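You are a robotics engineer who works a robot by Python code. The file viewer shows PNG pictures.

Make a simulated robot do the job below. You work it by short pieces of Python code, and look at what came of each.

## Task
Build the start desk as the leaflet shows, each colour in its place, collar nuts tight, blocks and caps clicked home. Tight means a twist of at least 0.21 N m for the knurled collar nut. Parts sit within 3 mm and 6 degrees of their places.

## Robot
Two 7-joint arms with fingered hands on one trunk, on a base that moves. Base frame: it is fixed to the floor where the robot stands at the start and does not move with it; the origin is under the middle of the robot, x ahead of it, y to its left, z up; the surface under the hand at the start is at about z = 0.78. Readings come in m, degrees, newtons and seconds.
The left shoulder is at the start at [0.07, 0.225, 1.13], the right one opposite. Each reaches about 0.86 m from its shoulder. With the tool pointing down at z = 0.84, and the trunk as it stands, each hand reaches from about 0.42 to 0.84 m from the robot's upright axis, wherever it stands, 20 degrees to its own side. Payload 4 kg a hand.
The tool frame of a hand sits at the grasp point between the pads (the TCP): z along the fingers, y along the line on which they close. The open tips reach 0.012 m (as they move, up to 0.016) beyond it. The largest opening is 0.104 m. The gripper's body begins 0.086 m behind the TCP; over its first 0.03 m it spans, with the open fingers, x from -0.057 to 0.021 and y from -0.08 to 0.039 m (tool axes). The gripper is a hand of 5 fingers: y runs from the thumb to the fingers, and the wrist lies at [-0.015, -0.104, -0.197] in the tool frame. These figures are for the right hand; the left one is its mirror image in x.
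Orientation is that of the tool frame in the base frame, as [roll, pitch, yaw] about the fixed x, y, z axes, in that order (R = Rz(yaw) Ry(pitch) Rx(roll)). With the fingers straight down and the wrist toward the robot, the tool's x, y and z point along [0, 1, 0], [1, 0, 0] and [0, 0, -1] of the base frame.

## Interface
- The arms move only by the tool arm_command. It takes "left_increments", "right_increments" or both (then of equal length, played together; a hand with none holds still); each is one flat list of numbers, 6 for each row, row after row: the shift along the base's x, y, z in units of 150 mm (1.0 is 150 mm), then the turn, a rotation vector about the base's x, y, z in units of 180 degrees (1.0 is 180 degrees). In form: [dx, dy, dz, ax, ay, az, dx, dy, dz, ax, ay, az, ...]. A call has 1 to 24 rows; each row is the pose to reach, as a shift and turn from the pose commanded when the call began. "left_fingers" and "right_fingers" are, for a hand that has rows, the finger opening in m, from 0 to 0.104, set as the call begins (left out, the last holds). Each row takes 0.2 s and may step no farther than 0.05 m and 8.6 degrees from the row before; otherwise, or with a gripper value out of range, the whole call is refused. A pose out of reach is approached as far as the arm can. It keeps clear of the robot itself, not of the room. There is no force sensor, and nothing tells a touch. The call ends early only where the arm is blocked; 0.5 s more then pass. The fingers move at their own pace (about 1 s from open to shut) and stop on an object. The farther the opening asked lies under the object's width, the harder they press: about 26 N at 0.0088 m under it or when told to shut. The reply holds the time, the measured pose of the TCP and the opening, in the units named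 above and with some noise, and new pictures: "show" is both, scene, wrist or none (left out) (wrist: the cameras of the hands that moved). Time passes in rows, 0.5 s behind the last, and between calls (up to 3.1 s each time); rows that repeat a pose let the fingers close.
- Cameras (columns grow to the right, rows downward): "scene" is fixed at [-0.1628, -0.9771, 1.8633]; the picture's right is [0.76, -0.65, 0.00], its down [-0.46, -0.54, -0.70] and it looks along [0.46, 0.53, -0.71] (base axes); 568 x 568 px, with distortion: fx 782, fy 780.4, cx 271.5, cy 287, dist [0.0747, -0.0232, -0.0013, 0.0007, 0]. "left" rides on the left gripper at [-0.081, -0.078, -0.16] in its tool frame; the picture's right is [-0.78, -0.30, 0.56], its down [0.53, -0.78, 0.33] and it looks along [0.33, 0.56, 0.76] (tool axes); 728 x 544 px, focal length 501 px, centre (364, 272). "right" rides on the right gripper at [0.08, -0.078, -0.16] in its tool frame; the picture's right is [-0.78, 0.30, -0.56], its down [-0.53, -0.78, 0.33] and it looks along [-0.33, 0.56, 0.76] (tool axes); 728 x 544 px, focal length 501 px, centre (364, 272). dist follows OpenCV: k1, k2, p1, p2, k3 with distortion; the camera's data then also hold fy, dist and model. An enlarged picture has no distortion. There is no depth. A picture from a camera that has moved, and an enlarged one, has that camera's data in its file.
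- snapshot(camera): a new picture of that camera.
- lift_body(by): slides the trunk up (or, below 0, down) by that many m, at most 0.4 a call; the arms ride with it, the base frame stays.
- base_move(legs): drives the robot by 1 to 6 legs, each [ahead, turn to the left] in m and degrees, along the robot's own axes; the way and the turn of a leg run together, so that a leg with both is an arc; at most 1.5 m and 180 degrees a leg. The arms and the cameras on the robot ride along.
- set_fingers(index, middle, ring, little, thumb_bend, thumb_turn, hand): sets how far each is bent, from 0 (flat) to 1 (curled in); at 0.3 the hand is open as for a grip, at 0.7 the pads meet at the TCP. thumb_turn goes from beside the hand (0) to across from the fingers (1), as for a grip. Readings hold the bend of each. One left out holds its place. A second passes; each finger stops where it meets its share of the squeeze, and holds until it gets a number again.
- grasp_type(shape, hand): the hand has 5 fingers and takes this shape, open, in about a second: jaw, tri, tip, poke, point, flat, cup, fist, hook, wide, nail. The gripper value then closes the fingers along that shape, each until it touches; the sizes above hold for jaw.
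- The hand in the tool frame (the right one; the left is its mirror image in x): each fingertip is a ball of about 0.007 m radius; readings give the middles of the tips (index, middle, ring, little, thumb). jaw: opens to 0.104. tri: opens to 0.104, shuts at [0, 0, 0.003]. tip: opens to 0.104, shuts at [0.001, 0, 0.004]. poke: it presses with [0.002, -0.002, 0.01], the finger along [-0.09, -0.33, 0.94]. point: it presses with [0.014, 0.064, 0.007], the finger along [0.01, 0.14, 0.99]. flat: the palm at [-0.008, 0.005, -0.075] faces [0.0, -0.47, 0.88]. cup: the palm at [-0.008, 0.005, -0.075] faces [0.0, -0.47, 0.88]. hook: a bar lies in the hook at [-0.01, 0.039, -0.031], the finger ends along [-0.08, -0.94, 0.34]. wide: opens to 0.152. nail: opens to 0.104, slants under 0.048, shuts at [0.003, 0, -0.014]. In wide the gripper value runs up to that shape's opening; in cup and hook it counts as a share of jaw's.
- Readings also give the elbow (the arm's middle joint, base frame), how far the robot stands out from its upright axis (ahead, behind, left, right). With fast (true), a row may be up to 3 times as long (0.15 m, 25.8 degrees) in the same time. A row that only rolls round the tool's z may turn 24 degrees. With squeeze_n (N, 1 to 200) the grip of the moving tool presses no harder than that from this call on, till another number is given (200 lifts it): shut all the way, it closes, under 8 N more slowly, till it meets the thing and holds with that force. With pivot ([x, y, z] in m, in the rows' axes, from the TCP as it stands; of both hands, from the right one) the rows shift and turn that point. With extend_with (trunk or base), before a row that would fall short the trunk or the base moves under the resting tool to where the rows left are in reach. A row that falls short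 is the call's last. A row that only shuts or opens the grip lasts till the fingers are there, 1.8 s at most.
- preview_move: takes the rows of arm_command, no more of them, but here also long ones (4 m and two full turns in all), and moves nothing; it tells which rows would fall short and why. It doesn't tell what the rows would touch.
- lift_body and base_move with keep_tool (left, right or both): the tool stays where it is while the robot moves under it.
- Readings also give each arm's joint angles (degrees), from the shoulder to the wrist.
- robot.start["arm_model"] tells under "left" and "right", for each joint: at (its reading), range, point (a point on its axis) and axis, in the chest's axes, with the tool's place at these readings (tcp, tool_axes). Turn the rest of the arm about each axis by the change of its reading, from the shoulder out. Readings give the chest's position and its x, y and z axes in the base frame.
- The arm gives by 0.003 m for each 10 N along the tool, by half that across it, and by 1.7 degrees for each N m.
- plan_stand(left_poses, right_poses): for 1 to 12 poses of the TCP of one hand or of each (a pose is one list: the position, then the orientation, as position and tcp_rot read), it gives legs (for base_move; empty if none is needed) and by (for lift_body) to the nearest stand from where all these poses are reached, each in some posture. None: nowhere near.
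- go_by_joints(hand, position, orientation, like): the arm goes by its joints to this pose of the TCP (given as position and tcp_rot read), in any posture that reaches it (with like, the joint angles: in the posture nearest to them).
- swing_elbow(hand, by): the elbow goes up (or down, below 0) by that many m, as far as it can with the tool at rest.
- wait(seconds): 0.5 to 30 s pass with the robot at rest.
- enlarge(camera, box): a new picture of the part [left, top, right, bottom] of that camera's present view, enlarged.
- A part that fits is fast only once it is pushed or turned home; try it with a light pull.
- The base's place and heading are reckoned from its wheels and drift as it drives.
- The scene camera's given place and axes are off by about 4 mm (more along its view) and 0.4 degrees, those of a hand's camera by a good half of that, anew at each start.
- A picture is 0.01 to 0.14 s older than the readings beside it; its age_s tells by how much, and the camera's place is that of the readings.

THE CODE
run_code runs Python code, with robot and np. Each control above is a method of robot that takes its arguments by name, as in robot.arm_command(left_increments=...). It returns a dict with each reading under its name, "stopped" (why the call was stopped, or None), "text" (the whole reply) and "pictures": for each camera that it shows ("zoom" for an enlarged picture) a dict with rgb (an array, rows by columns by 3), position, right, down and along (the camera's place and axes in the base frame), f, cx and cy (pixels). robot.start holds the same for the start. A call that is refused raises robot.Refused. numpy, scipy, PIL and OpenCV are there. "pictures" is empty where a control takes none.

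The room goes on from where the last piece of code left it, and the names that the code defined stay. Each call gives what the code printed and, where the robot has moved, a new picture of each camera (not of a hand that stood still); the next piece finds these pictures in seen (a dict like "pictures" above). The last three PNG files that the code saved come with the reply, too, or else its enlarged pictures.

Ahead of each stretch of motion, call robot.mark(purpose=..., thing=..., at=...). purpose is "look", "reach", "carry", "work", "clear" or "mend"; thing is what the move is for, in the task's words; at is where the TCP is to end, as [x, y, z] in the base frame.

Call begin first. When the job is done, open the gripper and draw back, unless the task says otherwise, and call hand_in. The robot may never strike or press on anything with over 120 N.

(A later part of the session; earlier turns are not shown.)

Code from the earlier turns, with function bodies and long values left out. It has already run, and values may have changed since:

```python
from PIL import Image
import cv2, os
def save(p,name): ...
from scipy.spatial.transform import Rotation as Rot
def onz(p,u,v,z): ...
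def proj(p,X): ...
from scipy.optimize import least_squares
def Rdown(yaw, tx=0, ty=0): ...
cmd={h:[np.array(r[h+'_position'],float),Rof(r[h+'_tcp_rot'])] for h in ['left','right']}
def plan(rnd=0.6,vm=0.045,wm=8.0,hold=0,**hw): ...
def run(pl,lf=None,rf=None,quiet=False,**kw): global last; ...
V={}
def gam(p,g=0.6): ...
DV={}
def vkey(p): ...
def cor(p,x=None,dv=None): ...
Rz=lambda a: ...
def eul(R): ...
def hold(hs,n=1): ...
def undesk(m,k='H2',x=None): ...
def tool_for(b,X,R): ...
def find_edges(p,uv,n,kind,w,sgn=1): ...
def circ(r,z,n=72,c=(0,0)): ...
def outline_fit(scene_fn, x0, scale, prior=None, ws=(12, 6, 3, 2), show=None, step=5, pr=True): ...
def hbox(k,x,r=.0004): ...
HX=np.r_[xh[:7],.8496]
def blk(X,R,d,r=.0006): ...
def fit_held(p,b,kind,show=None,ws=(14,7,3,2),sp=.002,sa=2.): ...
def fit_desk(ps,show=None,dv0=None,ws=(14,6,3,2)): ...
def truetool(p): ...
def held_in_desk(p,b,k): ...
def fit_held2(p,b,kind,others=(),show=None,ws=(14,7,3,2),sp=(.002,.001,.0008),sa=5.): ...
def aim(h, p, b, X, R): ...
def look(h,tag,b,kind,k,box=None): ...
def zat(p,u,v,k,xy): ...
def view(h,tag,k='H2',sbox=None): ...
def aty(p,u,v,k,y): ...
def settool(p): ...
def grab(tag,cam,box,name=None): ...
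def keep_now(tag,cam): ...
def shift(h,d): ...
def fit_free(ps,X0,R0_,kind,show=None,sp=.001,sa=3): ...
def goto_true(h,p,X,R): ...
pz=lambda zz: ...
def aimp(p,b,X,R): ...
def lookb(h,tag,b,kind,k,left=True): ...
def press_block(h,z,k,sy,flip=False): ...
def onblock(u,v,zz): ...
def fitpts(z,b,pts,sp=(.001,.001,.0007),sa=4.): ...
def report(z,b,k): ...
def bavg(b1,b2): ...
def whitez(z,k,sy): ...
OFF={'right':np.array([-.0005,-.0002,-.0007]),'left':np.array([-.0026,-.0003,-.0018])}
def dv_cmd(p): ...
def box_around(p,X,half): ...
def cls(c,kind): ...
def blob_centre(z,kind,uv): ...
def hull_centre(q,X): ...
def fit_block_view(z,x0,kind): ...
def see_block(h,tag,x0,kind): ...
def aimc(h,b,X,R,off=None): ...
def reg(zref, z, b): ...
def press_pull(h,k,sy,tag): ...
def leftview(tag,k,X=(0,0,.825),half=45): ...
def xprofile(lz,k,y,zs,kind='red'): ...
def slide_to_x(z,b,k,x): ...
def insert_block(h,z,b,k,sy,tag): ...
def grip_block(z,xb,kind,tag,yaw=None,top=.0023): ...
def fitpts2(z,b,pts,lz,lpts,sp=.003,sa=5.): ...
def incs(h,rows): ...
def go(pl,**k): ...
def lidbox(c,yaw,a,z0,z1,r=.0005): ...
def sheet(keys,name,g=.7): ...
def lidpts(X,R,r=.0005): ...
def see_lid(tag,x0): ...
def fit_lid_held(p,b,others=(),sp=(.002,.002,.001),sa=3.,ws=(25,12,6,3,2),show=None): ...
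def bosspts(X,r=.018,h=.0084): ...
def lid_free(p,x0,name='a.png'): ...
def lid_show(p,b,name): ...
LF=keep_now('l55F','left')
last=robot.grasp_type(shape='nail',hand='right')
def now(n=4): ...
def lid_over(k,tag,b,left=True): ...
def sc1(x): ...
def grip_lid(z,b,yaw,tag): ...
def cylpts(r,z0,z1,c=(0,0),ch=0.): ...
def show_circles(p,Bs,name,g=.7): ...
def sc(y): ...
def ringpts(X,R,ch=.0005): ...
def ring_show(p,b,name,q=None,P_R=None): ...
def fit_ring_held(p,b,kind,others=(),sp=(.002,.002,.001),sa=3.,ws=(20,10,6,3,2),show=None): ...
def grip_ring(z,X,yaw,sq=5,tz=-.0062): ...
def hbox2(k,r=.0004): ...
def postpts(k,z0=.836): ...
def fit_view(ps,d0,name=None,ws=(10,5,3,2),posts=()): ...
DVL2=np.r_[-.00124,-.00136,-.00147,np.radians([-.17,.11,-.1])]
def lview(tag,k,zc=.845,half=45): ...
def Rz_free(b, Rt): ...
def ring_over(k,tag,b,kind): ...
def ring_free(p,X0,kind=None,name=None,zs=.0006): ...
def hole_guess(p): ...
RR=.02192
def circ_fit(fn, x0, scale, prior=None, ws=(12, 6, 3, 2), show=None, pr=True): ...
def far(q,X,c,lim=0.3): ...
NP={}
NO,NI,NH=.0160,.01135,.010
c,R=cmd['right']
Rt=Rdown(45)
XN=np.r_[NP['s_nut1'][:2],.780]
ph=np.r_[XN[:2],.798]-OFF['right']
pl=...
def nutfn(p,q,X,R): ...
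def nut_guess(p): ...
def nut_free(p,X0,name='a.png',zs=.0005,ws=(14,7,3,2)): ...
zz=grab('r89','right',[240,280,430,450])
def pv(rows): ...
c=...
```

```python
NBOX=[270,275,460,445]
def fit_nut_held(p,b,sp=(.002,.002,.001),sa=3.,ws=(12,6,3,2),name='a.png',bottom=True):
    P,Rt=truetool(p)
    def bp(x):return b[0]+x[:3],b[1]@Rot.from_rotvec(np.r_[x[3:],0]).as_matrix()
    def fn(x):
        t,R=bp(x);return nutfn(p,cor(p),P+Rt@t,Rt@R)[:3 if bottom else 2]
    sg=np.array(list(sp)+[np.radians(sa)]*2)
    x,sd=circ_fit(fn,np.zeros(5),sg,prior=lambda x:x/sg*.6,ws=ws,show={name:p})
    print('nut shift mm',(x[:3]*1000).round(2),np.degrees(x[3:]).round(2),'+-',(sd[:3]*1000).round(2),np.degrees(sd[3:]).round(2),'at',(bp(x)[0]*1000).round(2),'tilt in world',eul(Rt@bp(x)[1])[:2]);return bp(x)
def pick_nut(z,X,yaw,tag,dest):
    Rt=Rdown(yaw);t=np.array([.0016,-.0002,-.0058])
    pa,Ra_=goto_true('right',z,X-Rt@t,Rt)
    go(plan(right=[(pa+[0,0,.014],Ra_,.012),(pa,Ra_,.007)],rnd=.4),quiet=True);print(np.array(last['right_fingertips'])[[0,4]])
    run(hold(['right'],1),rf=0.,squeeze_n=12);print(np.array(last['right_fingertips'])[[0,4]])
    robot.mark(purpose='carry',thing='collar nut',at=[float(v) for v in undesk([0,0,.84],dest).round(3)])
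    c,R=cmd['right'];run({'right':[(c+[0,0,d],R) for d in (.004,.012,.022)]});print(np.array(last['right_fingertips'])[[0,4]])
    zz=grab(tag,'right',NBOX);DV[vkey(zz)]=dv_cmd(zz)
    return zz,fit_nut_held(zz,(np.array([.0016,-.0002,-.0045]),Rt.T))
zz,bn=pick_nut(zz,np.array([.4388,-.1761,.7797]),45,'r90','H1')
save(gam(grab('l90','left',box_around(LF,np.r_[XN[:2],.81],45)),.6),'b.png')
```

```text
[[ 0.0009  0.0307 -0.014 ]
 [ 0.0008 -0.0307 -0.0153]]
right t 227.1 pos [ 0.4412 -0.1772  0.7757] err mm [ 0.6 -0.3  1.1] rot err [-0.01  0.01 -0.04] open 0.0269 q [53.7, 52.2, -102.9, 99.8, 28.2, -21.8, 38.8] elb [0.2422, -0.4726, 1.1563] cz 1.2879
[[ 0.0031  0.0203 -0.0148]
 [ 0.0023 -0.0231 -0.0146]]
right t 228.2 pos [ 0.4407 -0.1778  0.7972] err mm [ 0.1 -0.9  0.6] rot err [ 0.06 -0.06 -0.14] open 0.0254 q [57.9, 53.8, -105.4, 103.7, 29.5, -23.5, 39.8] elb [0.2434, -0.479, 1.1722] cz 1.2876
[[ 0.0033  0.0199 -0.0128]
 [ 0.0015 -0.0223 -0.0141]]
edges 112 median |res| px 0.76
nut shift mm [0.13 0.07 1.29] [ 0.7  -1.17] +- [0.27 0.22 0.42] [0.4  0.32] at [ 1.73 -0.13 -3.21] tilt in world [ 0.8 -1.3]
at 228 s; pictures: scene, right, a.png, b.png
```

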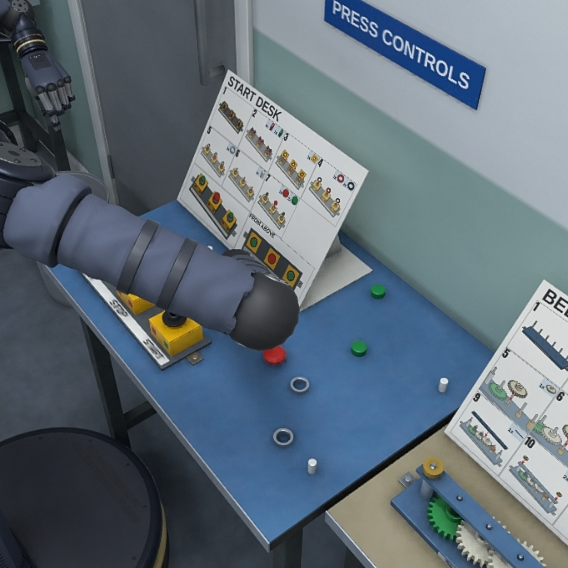

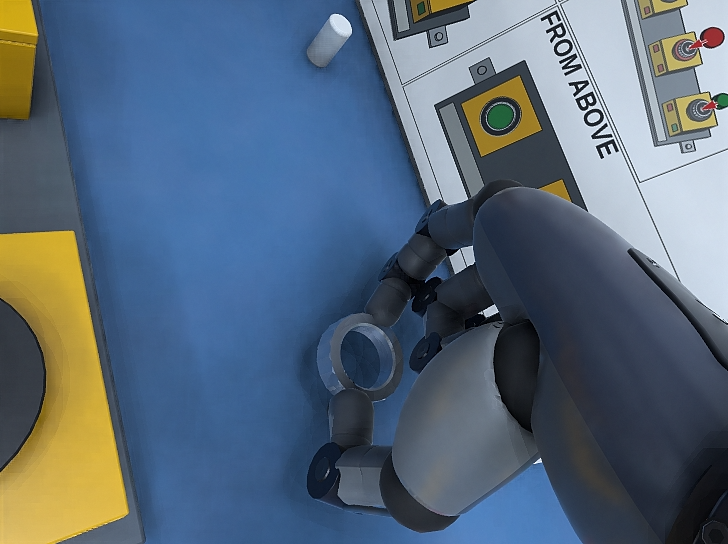

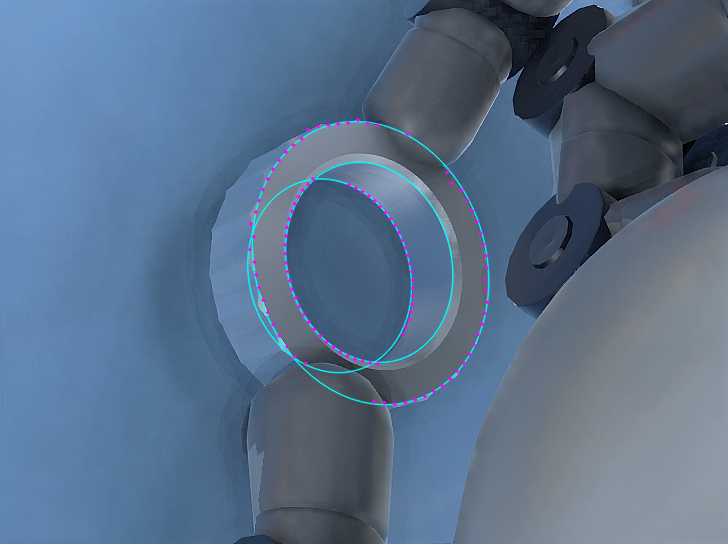

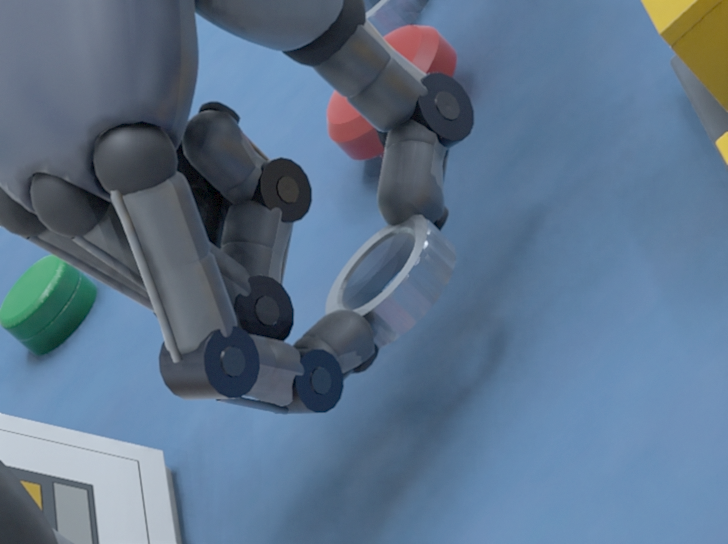

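```python
def rot_level(b,yaw):
    # tool orientation near Rdown(yaw) that holds the round part level
    Rt=Rdown(yaw);R=Rt@b[1];a=np.cross(R[:,2],[0,0,1]);return Rot.from_rotvec(a).as_matrix()@Rt
def tcp_for(b,X,Rt,off):return np.array(X)-Rt@b[0]-off
bn=(bn[0],Rot.from_rotvec(Rot.from_matrix(bn[1]@Rdown(45)).as_rotvec()*.7).as_matrix()@Rdown(45).T)
OFFF=np.array([.0012,-.0027,-.0007])
Ra=rot_level(bn,195);pa=tcp_for(bn,undesk([0,0,.856],'H1'),Ra,OFFF);print(pa,eul(Ra))
c,R=cmd['right']
pl=plan(right=[(c+[0,.003,.045],Rdown(55)),(np.array([.42,-.11,.872]),Rdown(85)),(np.array([.375,0,.872]),Rdown(140)),(pa+[.004,-.01,.016],rot_level(bn,188)),(pa+[0,0,.008],Ra,.02),(pa,Ra,.012)],rnd=.6,vm=.04)
for r in pl['right']:print(r[0].round(3),end=' ')
go(pl)
def nut_over(k,tag,b,left=True):
    z=grab(tag,'right',[170,230,560,520]);DV[vkey(z)]=dv_cmd(z)
    z2=grab(tag+'z','right',NBOX);DV[vkey(z2)]=dv_cmd(z2)
    b=fit_nut_held(z2,b,ws=(6,4,2),sp=(.0007,.0007,.0005),sa=1.,name='a.png')
    x=fit_view([z],dv_cmd(z),'c.png',ws=(20,10,5,3,2));DV[vkey(z2)]=dv_cmd(z2)+x
    X,e=held_in_desk(z,b,k);print('right cam: nut in desk',(X*1000).round(2),e)
    P,Rt=truetool(z2);XL=P+Rt@b[0];RL=Rt@b[1]
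    Bs=[B@RL.T+XL for B in (circ(NO,NH),circ(NI,NH-.0008),circ(.017,.0005))]+[np.array([undesk(m,k) for m in circ(r,zz_)]) for r,zz_ in ((.007,HX[7]),(.011,HX[7]-.0013),(RR,.8392))]
    show_circles(z2,Bs,'a.png')
    if left:show_circles(lview('l'+tag,k),Bs,'b.png')
    return z,b
zz,bn=nut_over('H1','r91',bn)
```

```text
[0.3325 0.0974 0.8535] [-179.1   -0.2  -75. ]
[ 0.44  -0.175  0.814] [ 0.439 -0.169  0.838] [ 0.434 -0.155  0.85 ] [ 0.429 -0.138  0.859] [ 0.424 -0.122  0.866] [ 0.418 -0.105  0.871] [ 0.412 -0.089  0.872] [ 0.405 -0.074  0.872] [ 0.399 -0.058  0.872] [ 0.392 -0.042  0.872] [ 0.386 -0.027  0.872] [ 0.38  -0.011  0.872] [0.373 0.004 0.872] [0.367 0.019 0.871] [0.36  0.033 0.871] [0.354 0.047 0.871] [0.348 0.062 0.87 ] [0.342 0.076 0.87 ] [0.336 0.089 0.866] [0.333 0.096 0.859] [0.332 0.097 0.853] right t 233.0 pos [0.3328 0.0985 0.8541] err mm [0.3 1.1 0.6] rot err [0.1  0.16 0.2 ] open 0.0251 q [66.2, -10.5, -104.8, 64.4, 104.8, -88.6, -120.1] elb [0.3607, -0.1463, 1.1588] cz 1.2903
edges 114 median |res| px 0.83
nut shift mm [-0.28 -0.25  0.19] [-0.09 -1.12] +- [0.18 0.17 0.31] [0.36 0.25] at [ 1.45 -0.38 -3.02] tilt in world [-0.1 -1.2]
edges 134 median |res| px 0.1
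view mm [ 1.48 -2.09  0.65] [-0.06 -0.01  0.04] +- [0.26 0.24 0.28]
right cam: nut in desk [ -0.09   0.75 856.46] [ -0.1  -1.1 153.9]
edges 348 median |res| px 0.29
view mm [-0.42 -0.3   0.54] [0.13 0.02 0.05] +- [0.27 0.26 0.43]
at 233 s; pictures: scene, right, c.png, a.png, b.png
```

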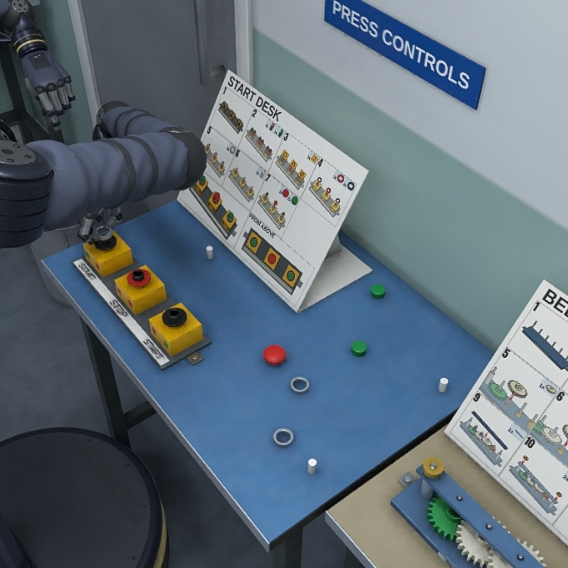

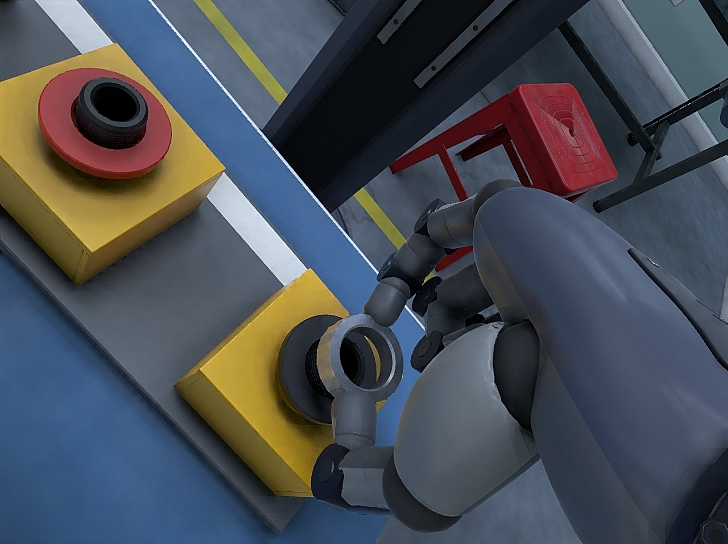

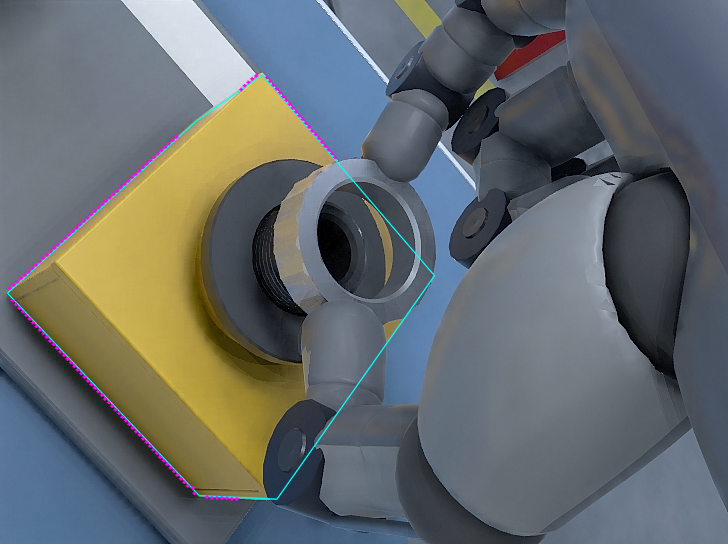

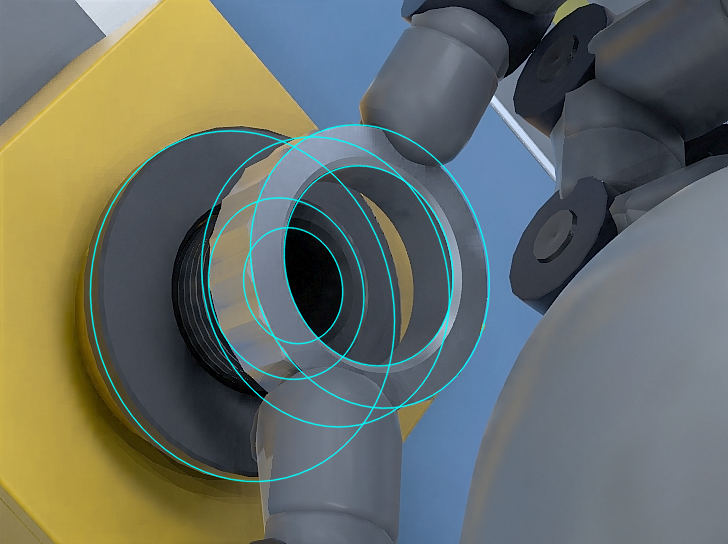

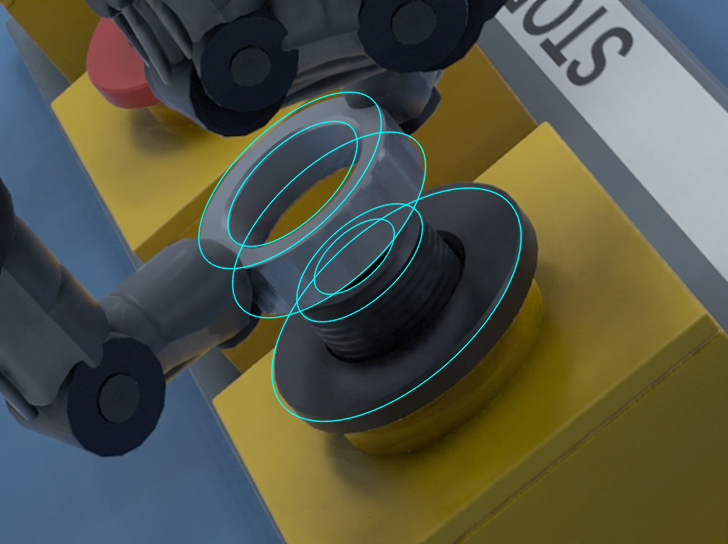

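```python
P,Rt=truetool(zz)
pa,Ra=aimp(zz,bn,undesk([0,0,.8455],'H1'),Rz_free(bn,Rt))
go(plan(right=[(pa+[0,0,.008],Ra,.003),(pa,Ra,.003)],rnd=.3));print(np.array(last['right_fingertips'])[[0,4]])
zz,bn2=nut_over('H1','r92',bn)
```

```text
right t 234.3 pos [0.3333 0.0978 0.842 ] err mm [ 0.7  1.2 -0.5] rot err [-0.15  0.45  0.2 ] open 0.0251 q [60.4, -10.0, -97.8, 63.5, 95.3, -93.7, -119.1] elb [0.3461, -0.1475, 1.1269] cz 1.2881
[[ 0.003   0.0195 -0.013 ]
 [ 0.0005 -0.0229 -0.0136]]
edges 100 median |res| px 0.47
nut shift mm [ 0.29 -0.28  0.26] [-0.11  0.16] +- [0.18 0.18 0.29] [0.38 0.3 ] at [ 1.74 -0.67 -2.76] tilt in world [-0.   0.1]
edges 156 median |res| px 0.18
view mm [ 1.39 -2.02  0.39] [-0.1   0.06  0.02] +- [0.21 0.2  0.26]
right cam: nut in desk [  0.28  -0.12 845.  ] [  0.1   0.1 153.9]
edges 308 median |res| px 0.27
view mm [-0.4  -0.06  0.57] [0.13 0.03 0.05] +- [0.32 0.27 0.45]
at 234 s; pictures: scene, right, c.png, a.png, b.png
```

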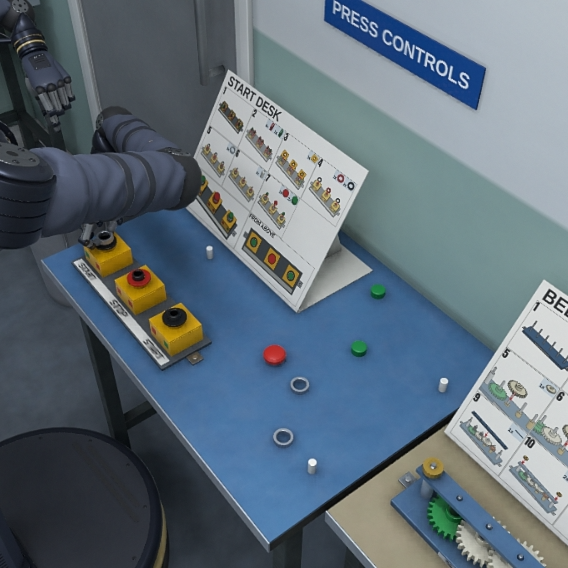

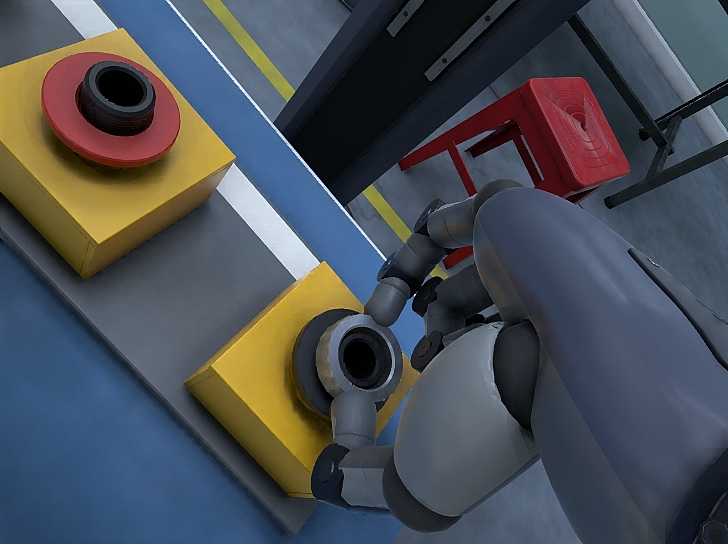

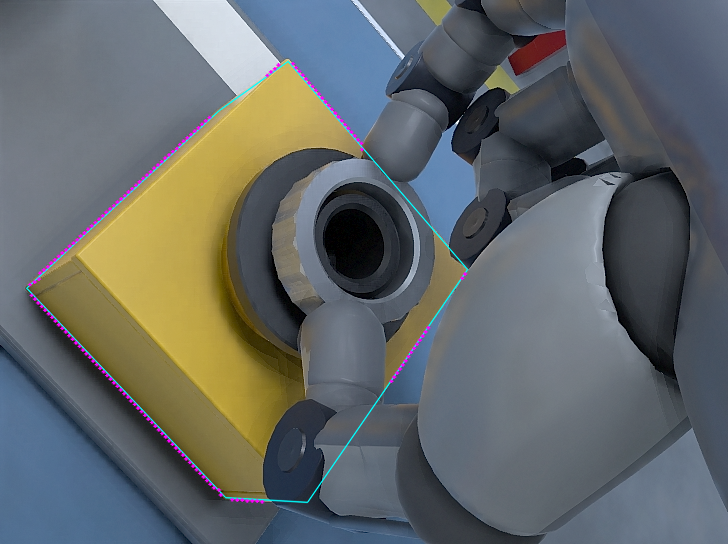

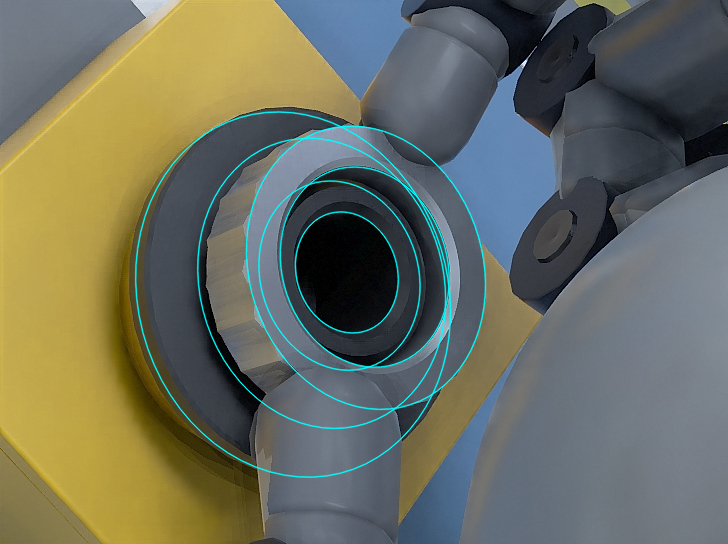

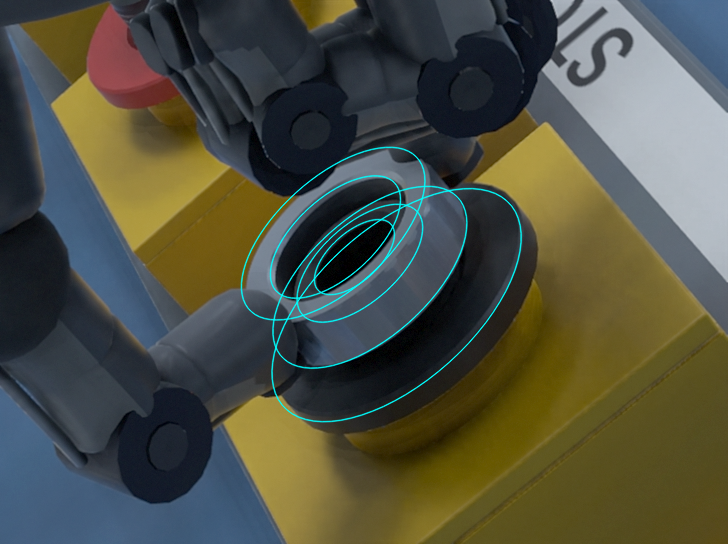

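```python
bn=bn2;c,R=cmd['right']
run({'right':[(c+[0,0,-d],R) for d in (.0015,.003,.004)]});print(np.array(last['right_fingertips'])[[0,4]])
zz,bn2=nut_over('H1','r93',bn)
```

```text
right t 235.2 pos [0.3334 0.0987 0.8399] err mm [0.8 2.1 1.4] rot err [0.02 0.19 0.31] open 0.0259 q [58.4, -9.9, -94.9, 63.2, 92.2, -95.6, -119.2] elb [0.3433, -0.151, 1.1173] cz 1.2877
[[ 0.0028  0.0195 -0.014 ]
 [ 0.0007 -0.0223 -0.0155]]
edges 102 median |res| px 0.41
nut shift mm [-0.05  0.31 -0.35] [ 0.02 -0.1 ] +- [0.18 0.19 0.3 ] [0.38 0.31] at [ 1.69 -0.36 -3.1 ] tilt in world [-0.  -0.1]
edges 154 median |res| px 0.16
view mm [ 1.49 -1.79  3.65] [-0.11  0.03  0.02] +- [0.21 0.2  0.26]
right cam: nut in desk [  0.05   0.06 844.6 ] [  0.1  -0.1 153.9]
edges 305 median |res| px 0.26
view mm [-0.38 -0.19  0.57] [0.14 0.   0.05] +- [0.32 0.27 0.45]
at 235 s; pictures: scene, c.png, a.png, b.png
```

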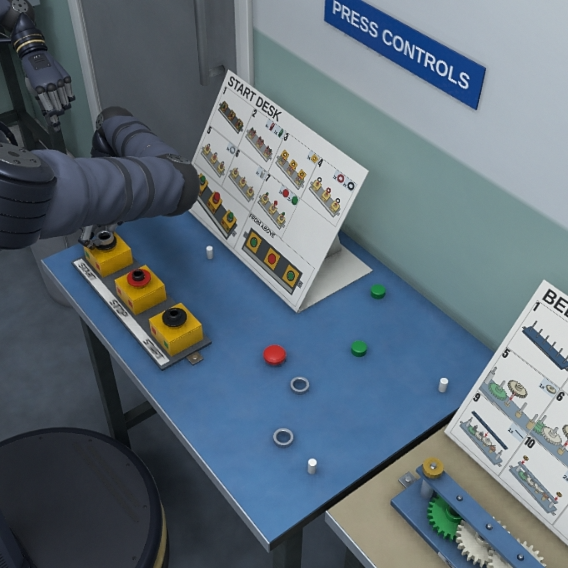

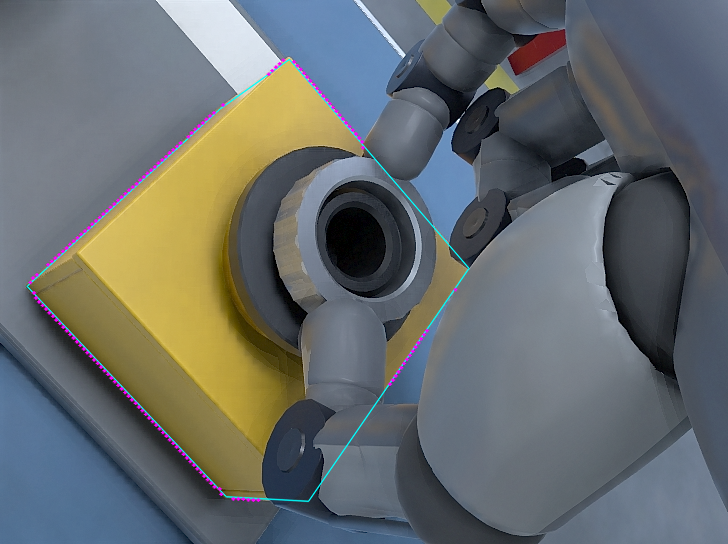

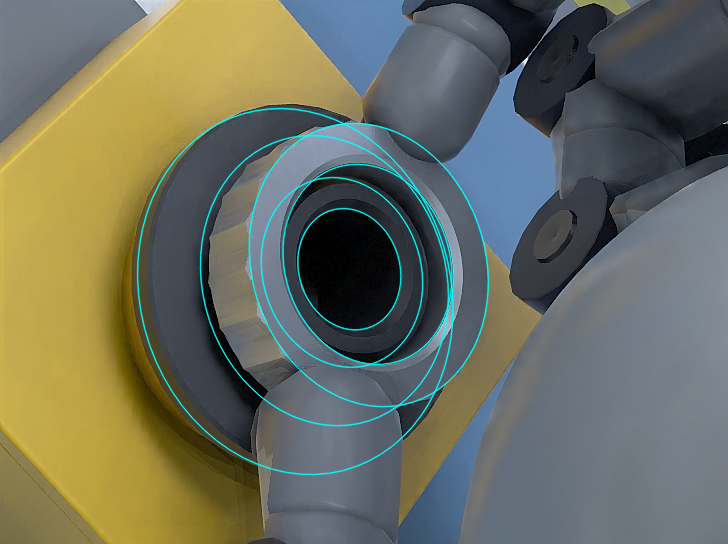

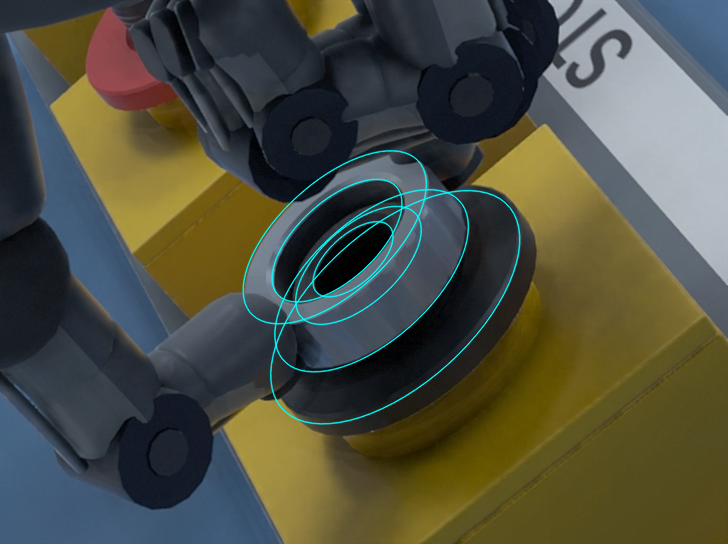

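```python
bn=bn2
def yaw_of(R):return np.degrees(np.arctan2(R[1,1],R[0,1]))
OY={'H1':((195,np.array([.00095,-.0022])),(45,np.array([-.0005,-.0019])))}
def off_yaw(k,yaw):
    (a,oa),(b,ob)=OY[k];A=Rdown(a)[:2,:2];B=Rdown(b)[:2,:2];ot=np.linalg.solve(A-B,oa-ob);return np.r_[oa-A@ot+Rdown(yaw)[:2,:2]@ot,0]
def turn_rows(k,t,y0,y1,dz=0.,step=8.,ease=True):
    # turn the hand about the vertical through the tool point t, from the pose commanded now
    c,R=cmd['right'];C=c+R@t+off_yaw(k,y0);n=int(np.ceil(abs(y1-y0)/step+(1 if ease else 0)));rows=[]
    w=np.ones(n)
    if ease:w[0]=w[-1]=.5
    s=np.cumsum(w)/w.sum()
    for f in s:
        y=y0+(y1-y0)*f;Rn=Rz(y-y0)@R;rows.append((C-Rn@t-off_yaw(k,y)+[0,0,dz*f],Rn))
    return rows
robot.mark(purpose='work',thing='collar nut',at=[float(v) for v in undesk([0,0,.838],'H1').round(3)])
y0=yaw_of(cmd['right'][1])%360;print(y0)
rows=turn_rows('H1',bn[0],y0,y0-184,dz=0.);print(len(rows))
print(pv(rows).split('\n')[0])
```

```text
195.02089024964457
24
every row is in reach
at 235 s; pictures: scene
```

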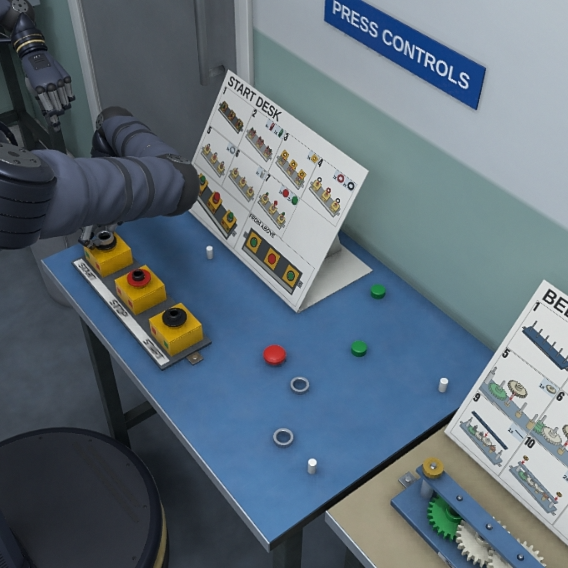

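```python
rows=turn_rows('H1',bn[0],y0,y0-179,dz=0.)
run({'right':rows});print(np.array(last['right_fingertips'])[[0,4]])
zz,bn2=nut_over('H1','r94',bn)
```

```text
right t 240.3 pos [0.3363 0.0929 0.8407] err mm [ 1.  -0.1  2.2] rot err [ 0.13 -0.35  0.1 ] open 0.0258 q [14.9, 6.7, -70.8, 108.1, -12.6, -85.7, 56.1] elb [0.1606, -0.2456, 0.9718] cz 1.2878
[[ 0.0028  0.0195 -0.014 ]
 [ 0.0019 -0.0229 -0.014 ]]
edges 92 median |res| px 0.42
nut shift mm [ 0.4  -0.19 -0.14] [0.07 0.03] +- [0.2  0.2  0.32] [0.4  0.33] at [ 2.09 -0.55 -3.25] tilt in world [ 0.1 -0. ]
edges 134 median |res| px 0.11
view mm [ 0.59 -1.21  2.12] [-0.1   0.02  0.02] +- [0.2  0.14 0.2 ]
right cam: nut in desk [  0.19   0.3  843.21] [ -0.   -0.1 -25.2]
edges 227 median |res| px 0.31
view mm [0.16 1.45 0.66] [-0.04  0.11 -0.01] +- [0.3  0.49 0.86]
at 240 s; pictures: scene, right, c.png, a.png, b.png
```

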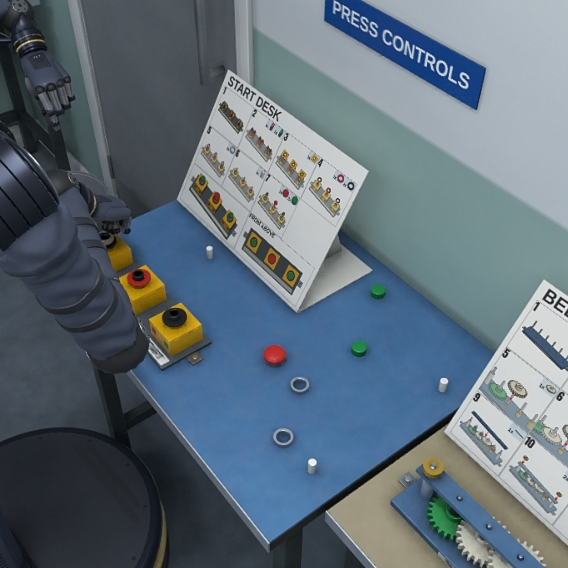

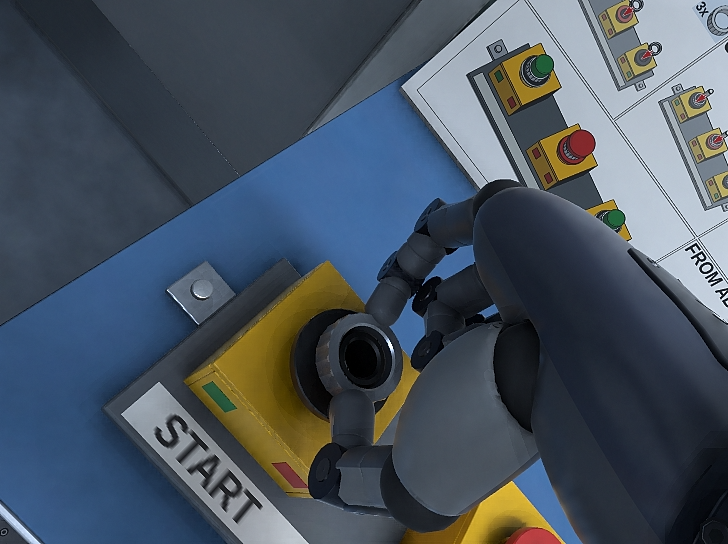

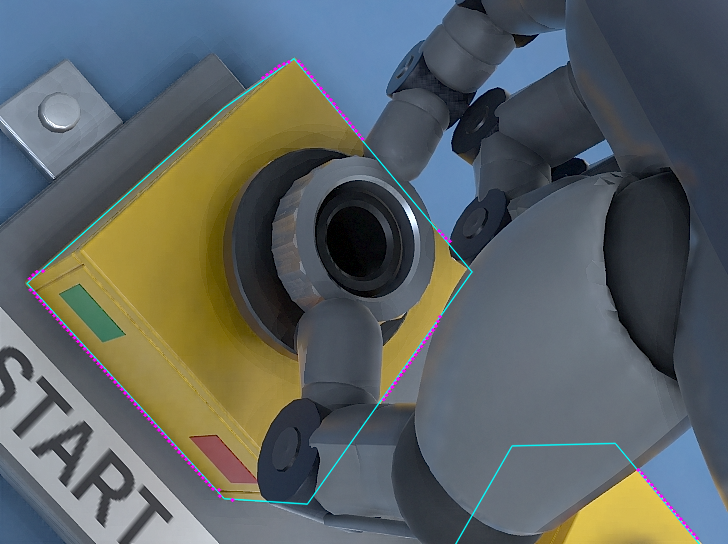

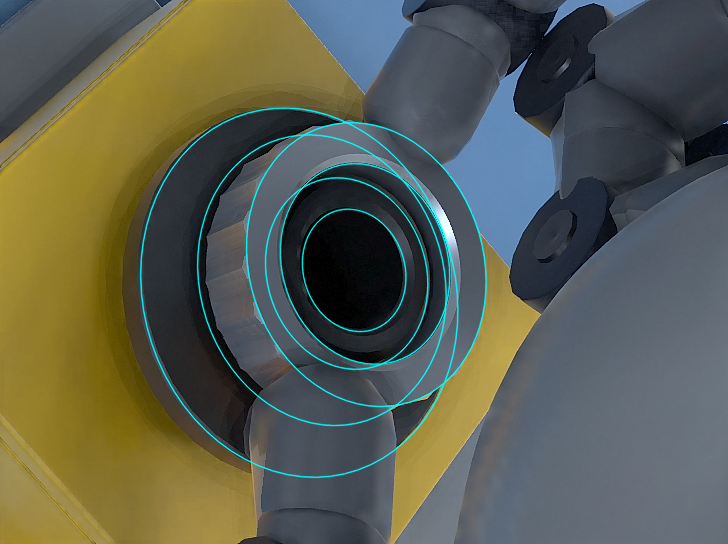

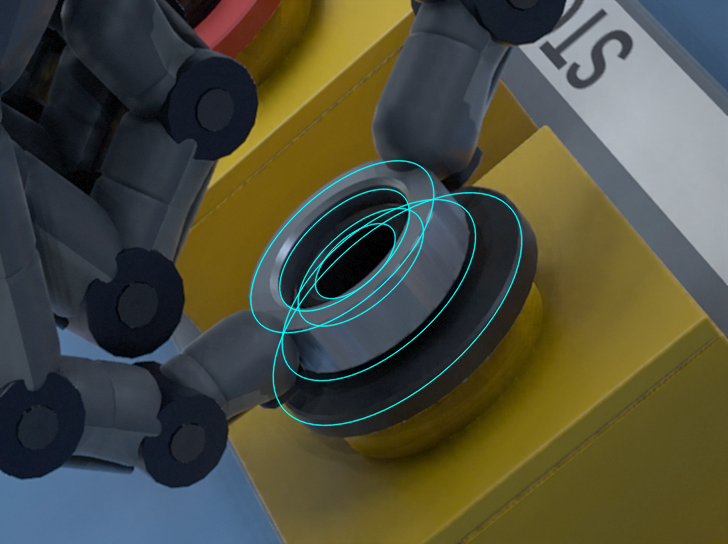

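```python
OY['H1']=((195,np.array([.00095,-.0022])),(16,np.array([0.,-.0015])))
TN=np.array([.002,-.0006,0])
def nut_pose(k,yaw,z):
    Rt=Rdown(yaw);X=undesk([0,0,z],k);return X-Rt@TN-off_yaw(k,yaw)+[0,0,.0004],Rt
def rewind(k,y1,z,step=12.):
    c,R=cmd['right'];y0=(yaw_of(R)+60)%360-60;n=int(np.ceil(abs(y1-y0)/step))+2;w=np.ones(n);w[0]=w[-1]=.3;w[1]=w[-2]=.7;s=np.cumsum(w)/w.sum()
    p0,R0=nut_pose(k,y0,z);dp=c-p0;dR=Rot.from_matrix(R0.T@R).as_rotvec();rows=[(c,R)]
    for f in s:
        p,Rn=nut_pose(k,y0+(y1-y0)*f,z);g=max(0,1-2*f);rows.append((p+dp*g,Rn@Rot.from_rotvec(dR*g).as_matrix()))
    return run({'right':rows},rf=.047,fast=True)
def screw(k,y0,y1,z0,z1,step=8.,**kw):
    n=int(np.ceil(abs(y1-y0)/step+1));w=np.ones(n);w[0]=w[-1]=.5;s=np.cumsum(w)/w.sum()
    return run({'right':[nut_pose(k,y0+(y1-y0)*f,z0+(z1-z0)*f) for f in s]},**kw)
rewind('H1',195,.8375)
z=grab('r95z','right',NBOX);save(gam(z,.7),'a.png');z=grab('r95','right',[170,230,560,520]);x=fit_view([z],dv_cmd(z));P,Rt=truetool(z);print('post in tool',(Rt.T@(undesk([0,0,.8397],'H1')-P)*1000).round(2))
```

```text
right t 245.3 pos [0.3314 0.0974 0.8392] err mm [-0.8  0.3  1.3] rot err [-0.22  0.05 -0.1 ] open 0.0489 q [57.5, -10.1, -94.2, 61.3, 92.5, -96.2, -120.9] elb [0.3388, -0.1456, 1.1165] cz 1.2883
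edges 151 median |res| px 0.16
view mm [ 1.87 -2.24  1.6 ] [-0.14 -0.01 -0.12] +- [0.2  0.19 0.26]
post in tool [ 1.65 -0.27 -0.89]
at 245 s; pictures: scene, right, a.png
```

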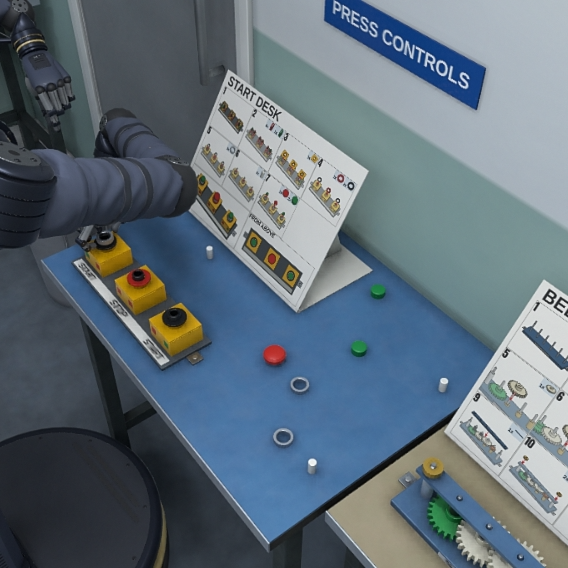

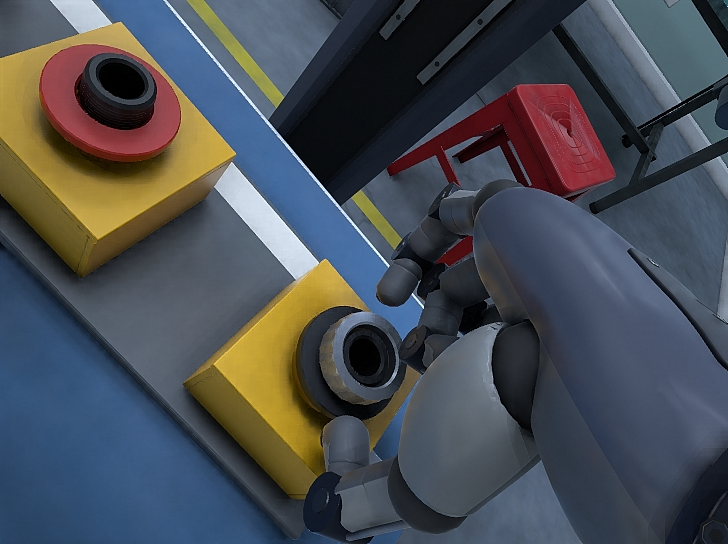

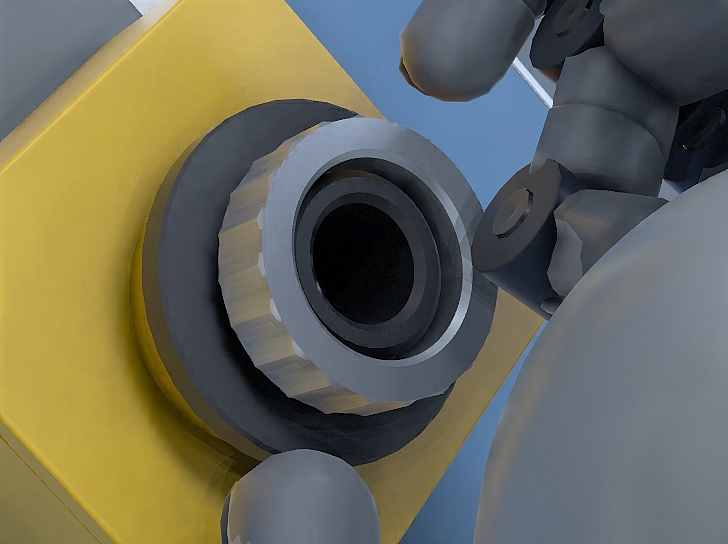

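```python
OY['H1']=((195,np.array([.0012,-.0023,.0009])),(16,np.array([0.,-.0015,-.0005])))
def off_yaw(k,yaw):
    (a,oa),(b,ob)=OY[k];A=Rdown(a)[:2,:2];B=Rdown(b)[:2,:2];ot=np.linalg.solve(A-B,(oa-ob)[:2]);f=np.clip((yaw-b)/(a-b),0,1)
    return np.r_[oa[:2]-A@ot+Rdown(yaw)[:2,:2]@ot,ob[2]+(oa[2]-ob[2])*f]
def nut_pose(k,yaw,z):
    Rt=Rdown(yaw);X=undesk([0,0,z],k);return X-Rt@TN-off_yaw(k,yaw),Rt
run({'right':[nut_pose('H1',195,.8373)]},quiet=True)
run(hold(['right'],1),rf=0.,squeeze_n=14);print(np.array(last['right_fingertips'])[[0,4]])
save(gam(grab('r96a','right',NBOX),.7),'d.png')
screw('H1',195,16,.8373,.8360);print(np.array(last['right_fingertips'])[[0,4]])
def nut_state(k,tag,zb,left=True):
    z=grab(tag,'right',[170,230,560,520]);z2=grab(tag+'z','right',NBOX)
    x=fit_view([z],dv_cmd(z),ws=(20,10,5,3,2));DV[vkey(z2)]=dv_cmd(z2)+x;q=cor(z2)
    def fn(y):
        X=undesk(y,k);c=X[:2];B=circ(NI,NH-.0008)+X
        return [(z2,q,circ(NO,NH)+X,None,None,1),(z2,q,B,~far(q,B,c,-.3),None,1)]
    y,sd=circ_fit(fn,[0,0,zb],[1e-3]*3,prior=lambda y:y[:2]/.0003*.6,ws=(8,4,2),show={'a.png':z2})
    P,Rt=truetool(z2);print('nut bottom',(y*1000).round(2),'in tool',(Rt.T@(undesk(y,k)-P)*1000).round(2),'hand yaw true',round(yaw_of(truetool(z)[1]),2),'cmd',round(yaw_of(cmd['right'][1]),2))
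    if left:save(gam(grab('l'+tag,'left',box_around(LF,undesk([0,0,.845],k),45)),.6),'b.png')
    return z2
z=nut_state('H1','r96',.8417)
```

```text
right t 247.5 pos [0.3322 0.0976 0.8379] err mm [0.3 0.4 1.5] rot err [-0.24  0.14 -0.1 ] open 0.0251 q [57.3, -10.3, -94.3, 60.8, 92.4, -96.0, -121.2] elb [0.3429, -0.1473, 1.117] cz 1.2883
[[ 0.0032  0.0187 -0.0129]
 [ 0.0018 -0.0223 -0.0153]]
right t 252.7 pos [0.3358 0.0913 0.8377] err mm [ 0.5 -1.5  1.2] rot err [ 0.1   0.03 -0.1 ] open 0.0243 q [11.3, 5.7, -68.8, 107.6, -16.9, -84.0, 53.5] elb [0.1402, -0.2368, 0.9656] cz 1.2883
[[ 0.0032  0.0187 -0.0129]
 [ 0.0026 -0.0222 -0.0145]]
edges 125 median |res| px 0.11
view mm [ 0.4  -1.55  0.1 ] [ 0.02  0.   -0.14] +- [0.18 0.14 0.19]
edges 91 median |res| px 0.45
nut bottom [ -0.05   0.37 842.61] in tool [ 2.6  -0.37 -6.71] hand yaw true 15.79 cmd 16.0
at 253 s; pictures: scene, right, d.png, a.png, b.png
```

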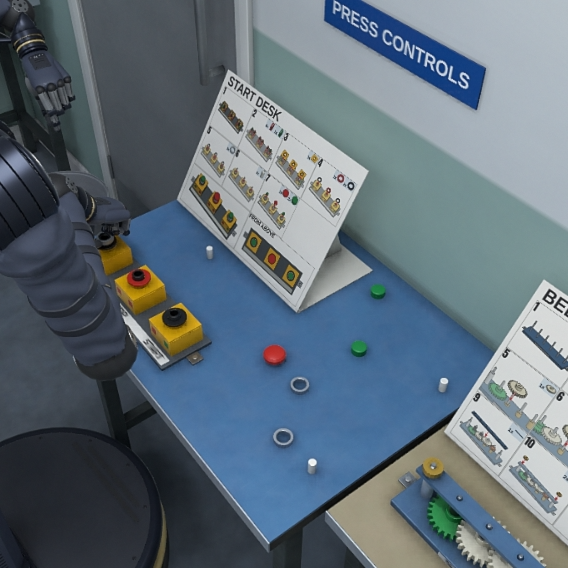

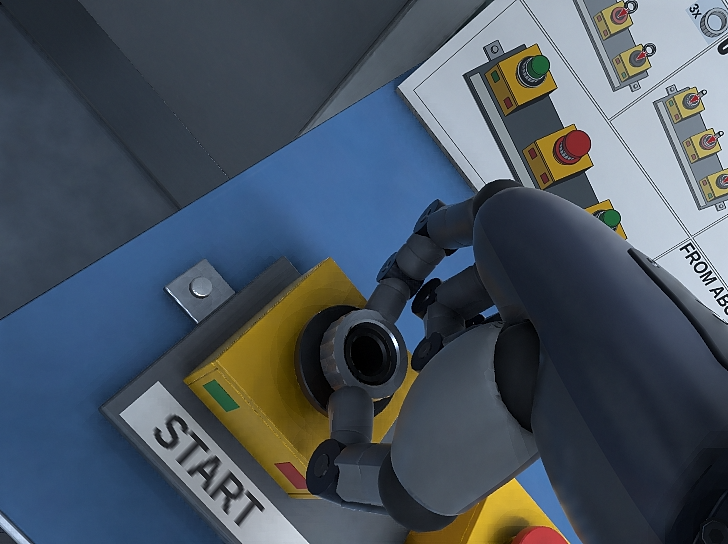

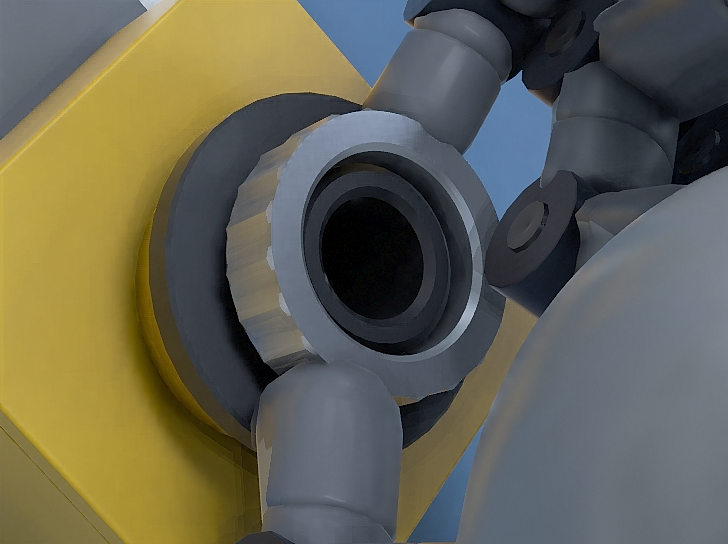

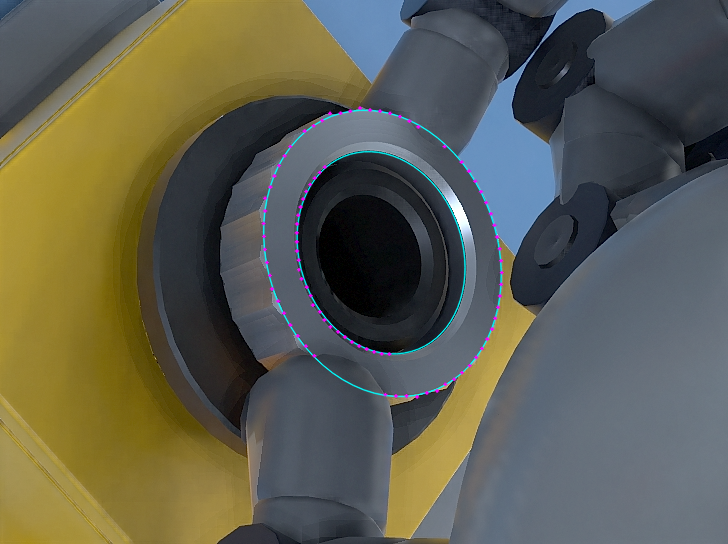

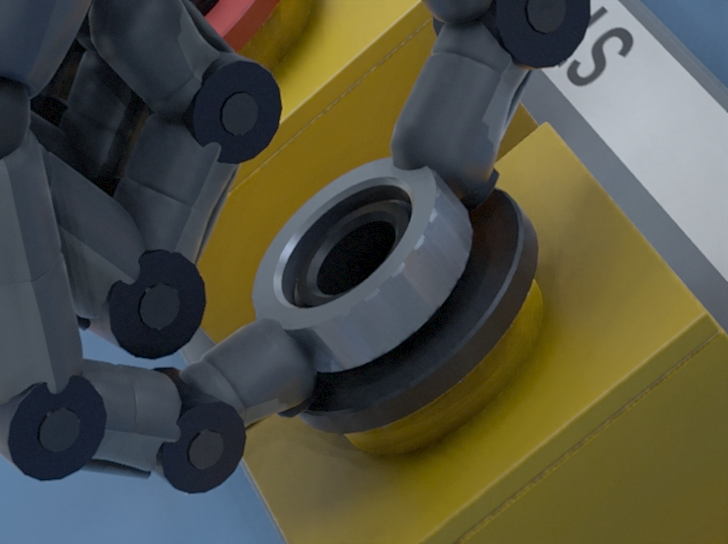

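```python
def lnut(lz,k,zb,name=None):
    fit=cor(lz,None,DVL2*0+ (DV[vkey(lz)] if vkey(lz) in DV else DVL2))
    lw=V.get('lr94w');sg=np.array([.002]*3+[.004]*3)
    B=hbox2(k)
    def sc(x):return [(lz,cor(lz,None,DVL2+x),B,.0004,'yellow',1)]
    x,sd=outline_fit(sc,np.zeros(6),sg,prior=lambda x:x/sg*.6,ws=(14,6,3,2),pr=False);q=cor(lz,None,DVL2+x)
    def fn(y):
        X=undesk([y[0],0,y[1]],k);A=circ(NO,NH)+X;C=circ(NI+.0008,NH)+X
        return [(lz,q,A,None,None,1),(lz,q,C,None,None,1)]
    y,sd=circ_fit(fn,[0,zb],[1e-3]*2,ws=(8,4,2),show={name:lz} if name else None,pr=False);print('left cam: nut x, bottom z',(y*1000).round(2));return y
for t_,zb in (('lr92',.845),('lr93',.8446),('lr94',.8432),('lr96',.8426)):lnut(V[t_],'H1',zb,'a.png' if t_=='lr96' else ('b.png' if t_=='lr93' else None))
Image.fromarray(np.hstack([cv2.resize(gam(V[t_],.6)['rgb'][120:470,220:570],None,fx=1.3,fy=1.3) for t_ in ('lr93','lr94','lr96')])).save('c.png')
```

```text
left cam: nut x, bottom z [ -1.06 844.71]
left cam: nut x, bottom z [ -0.63 844.98]
left cam: nut x, bottom z [ -0.05 844.33]
left cam: nut x, bottom z [ -0.01 842.67]
at 253 s; pictures: b.png, a.png, c.png
```

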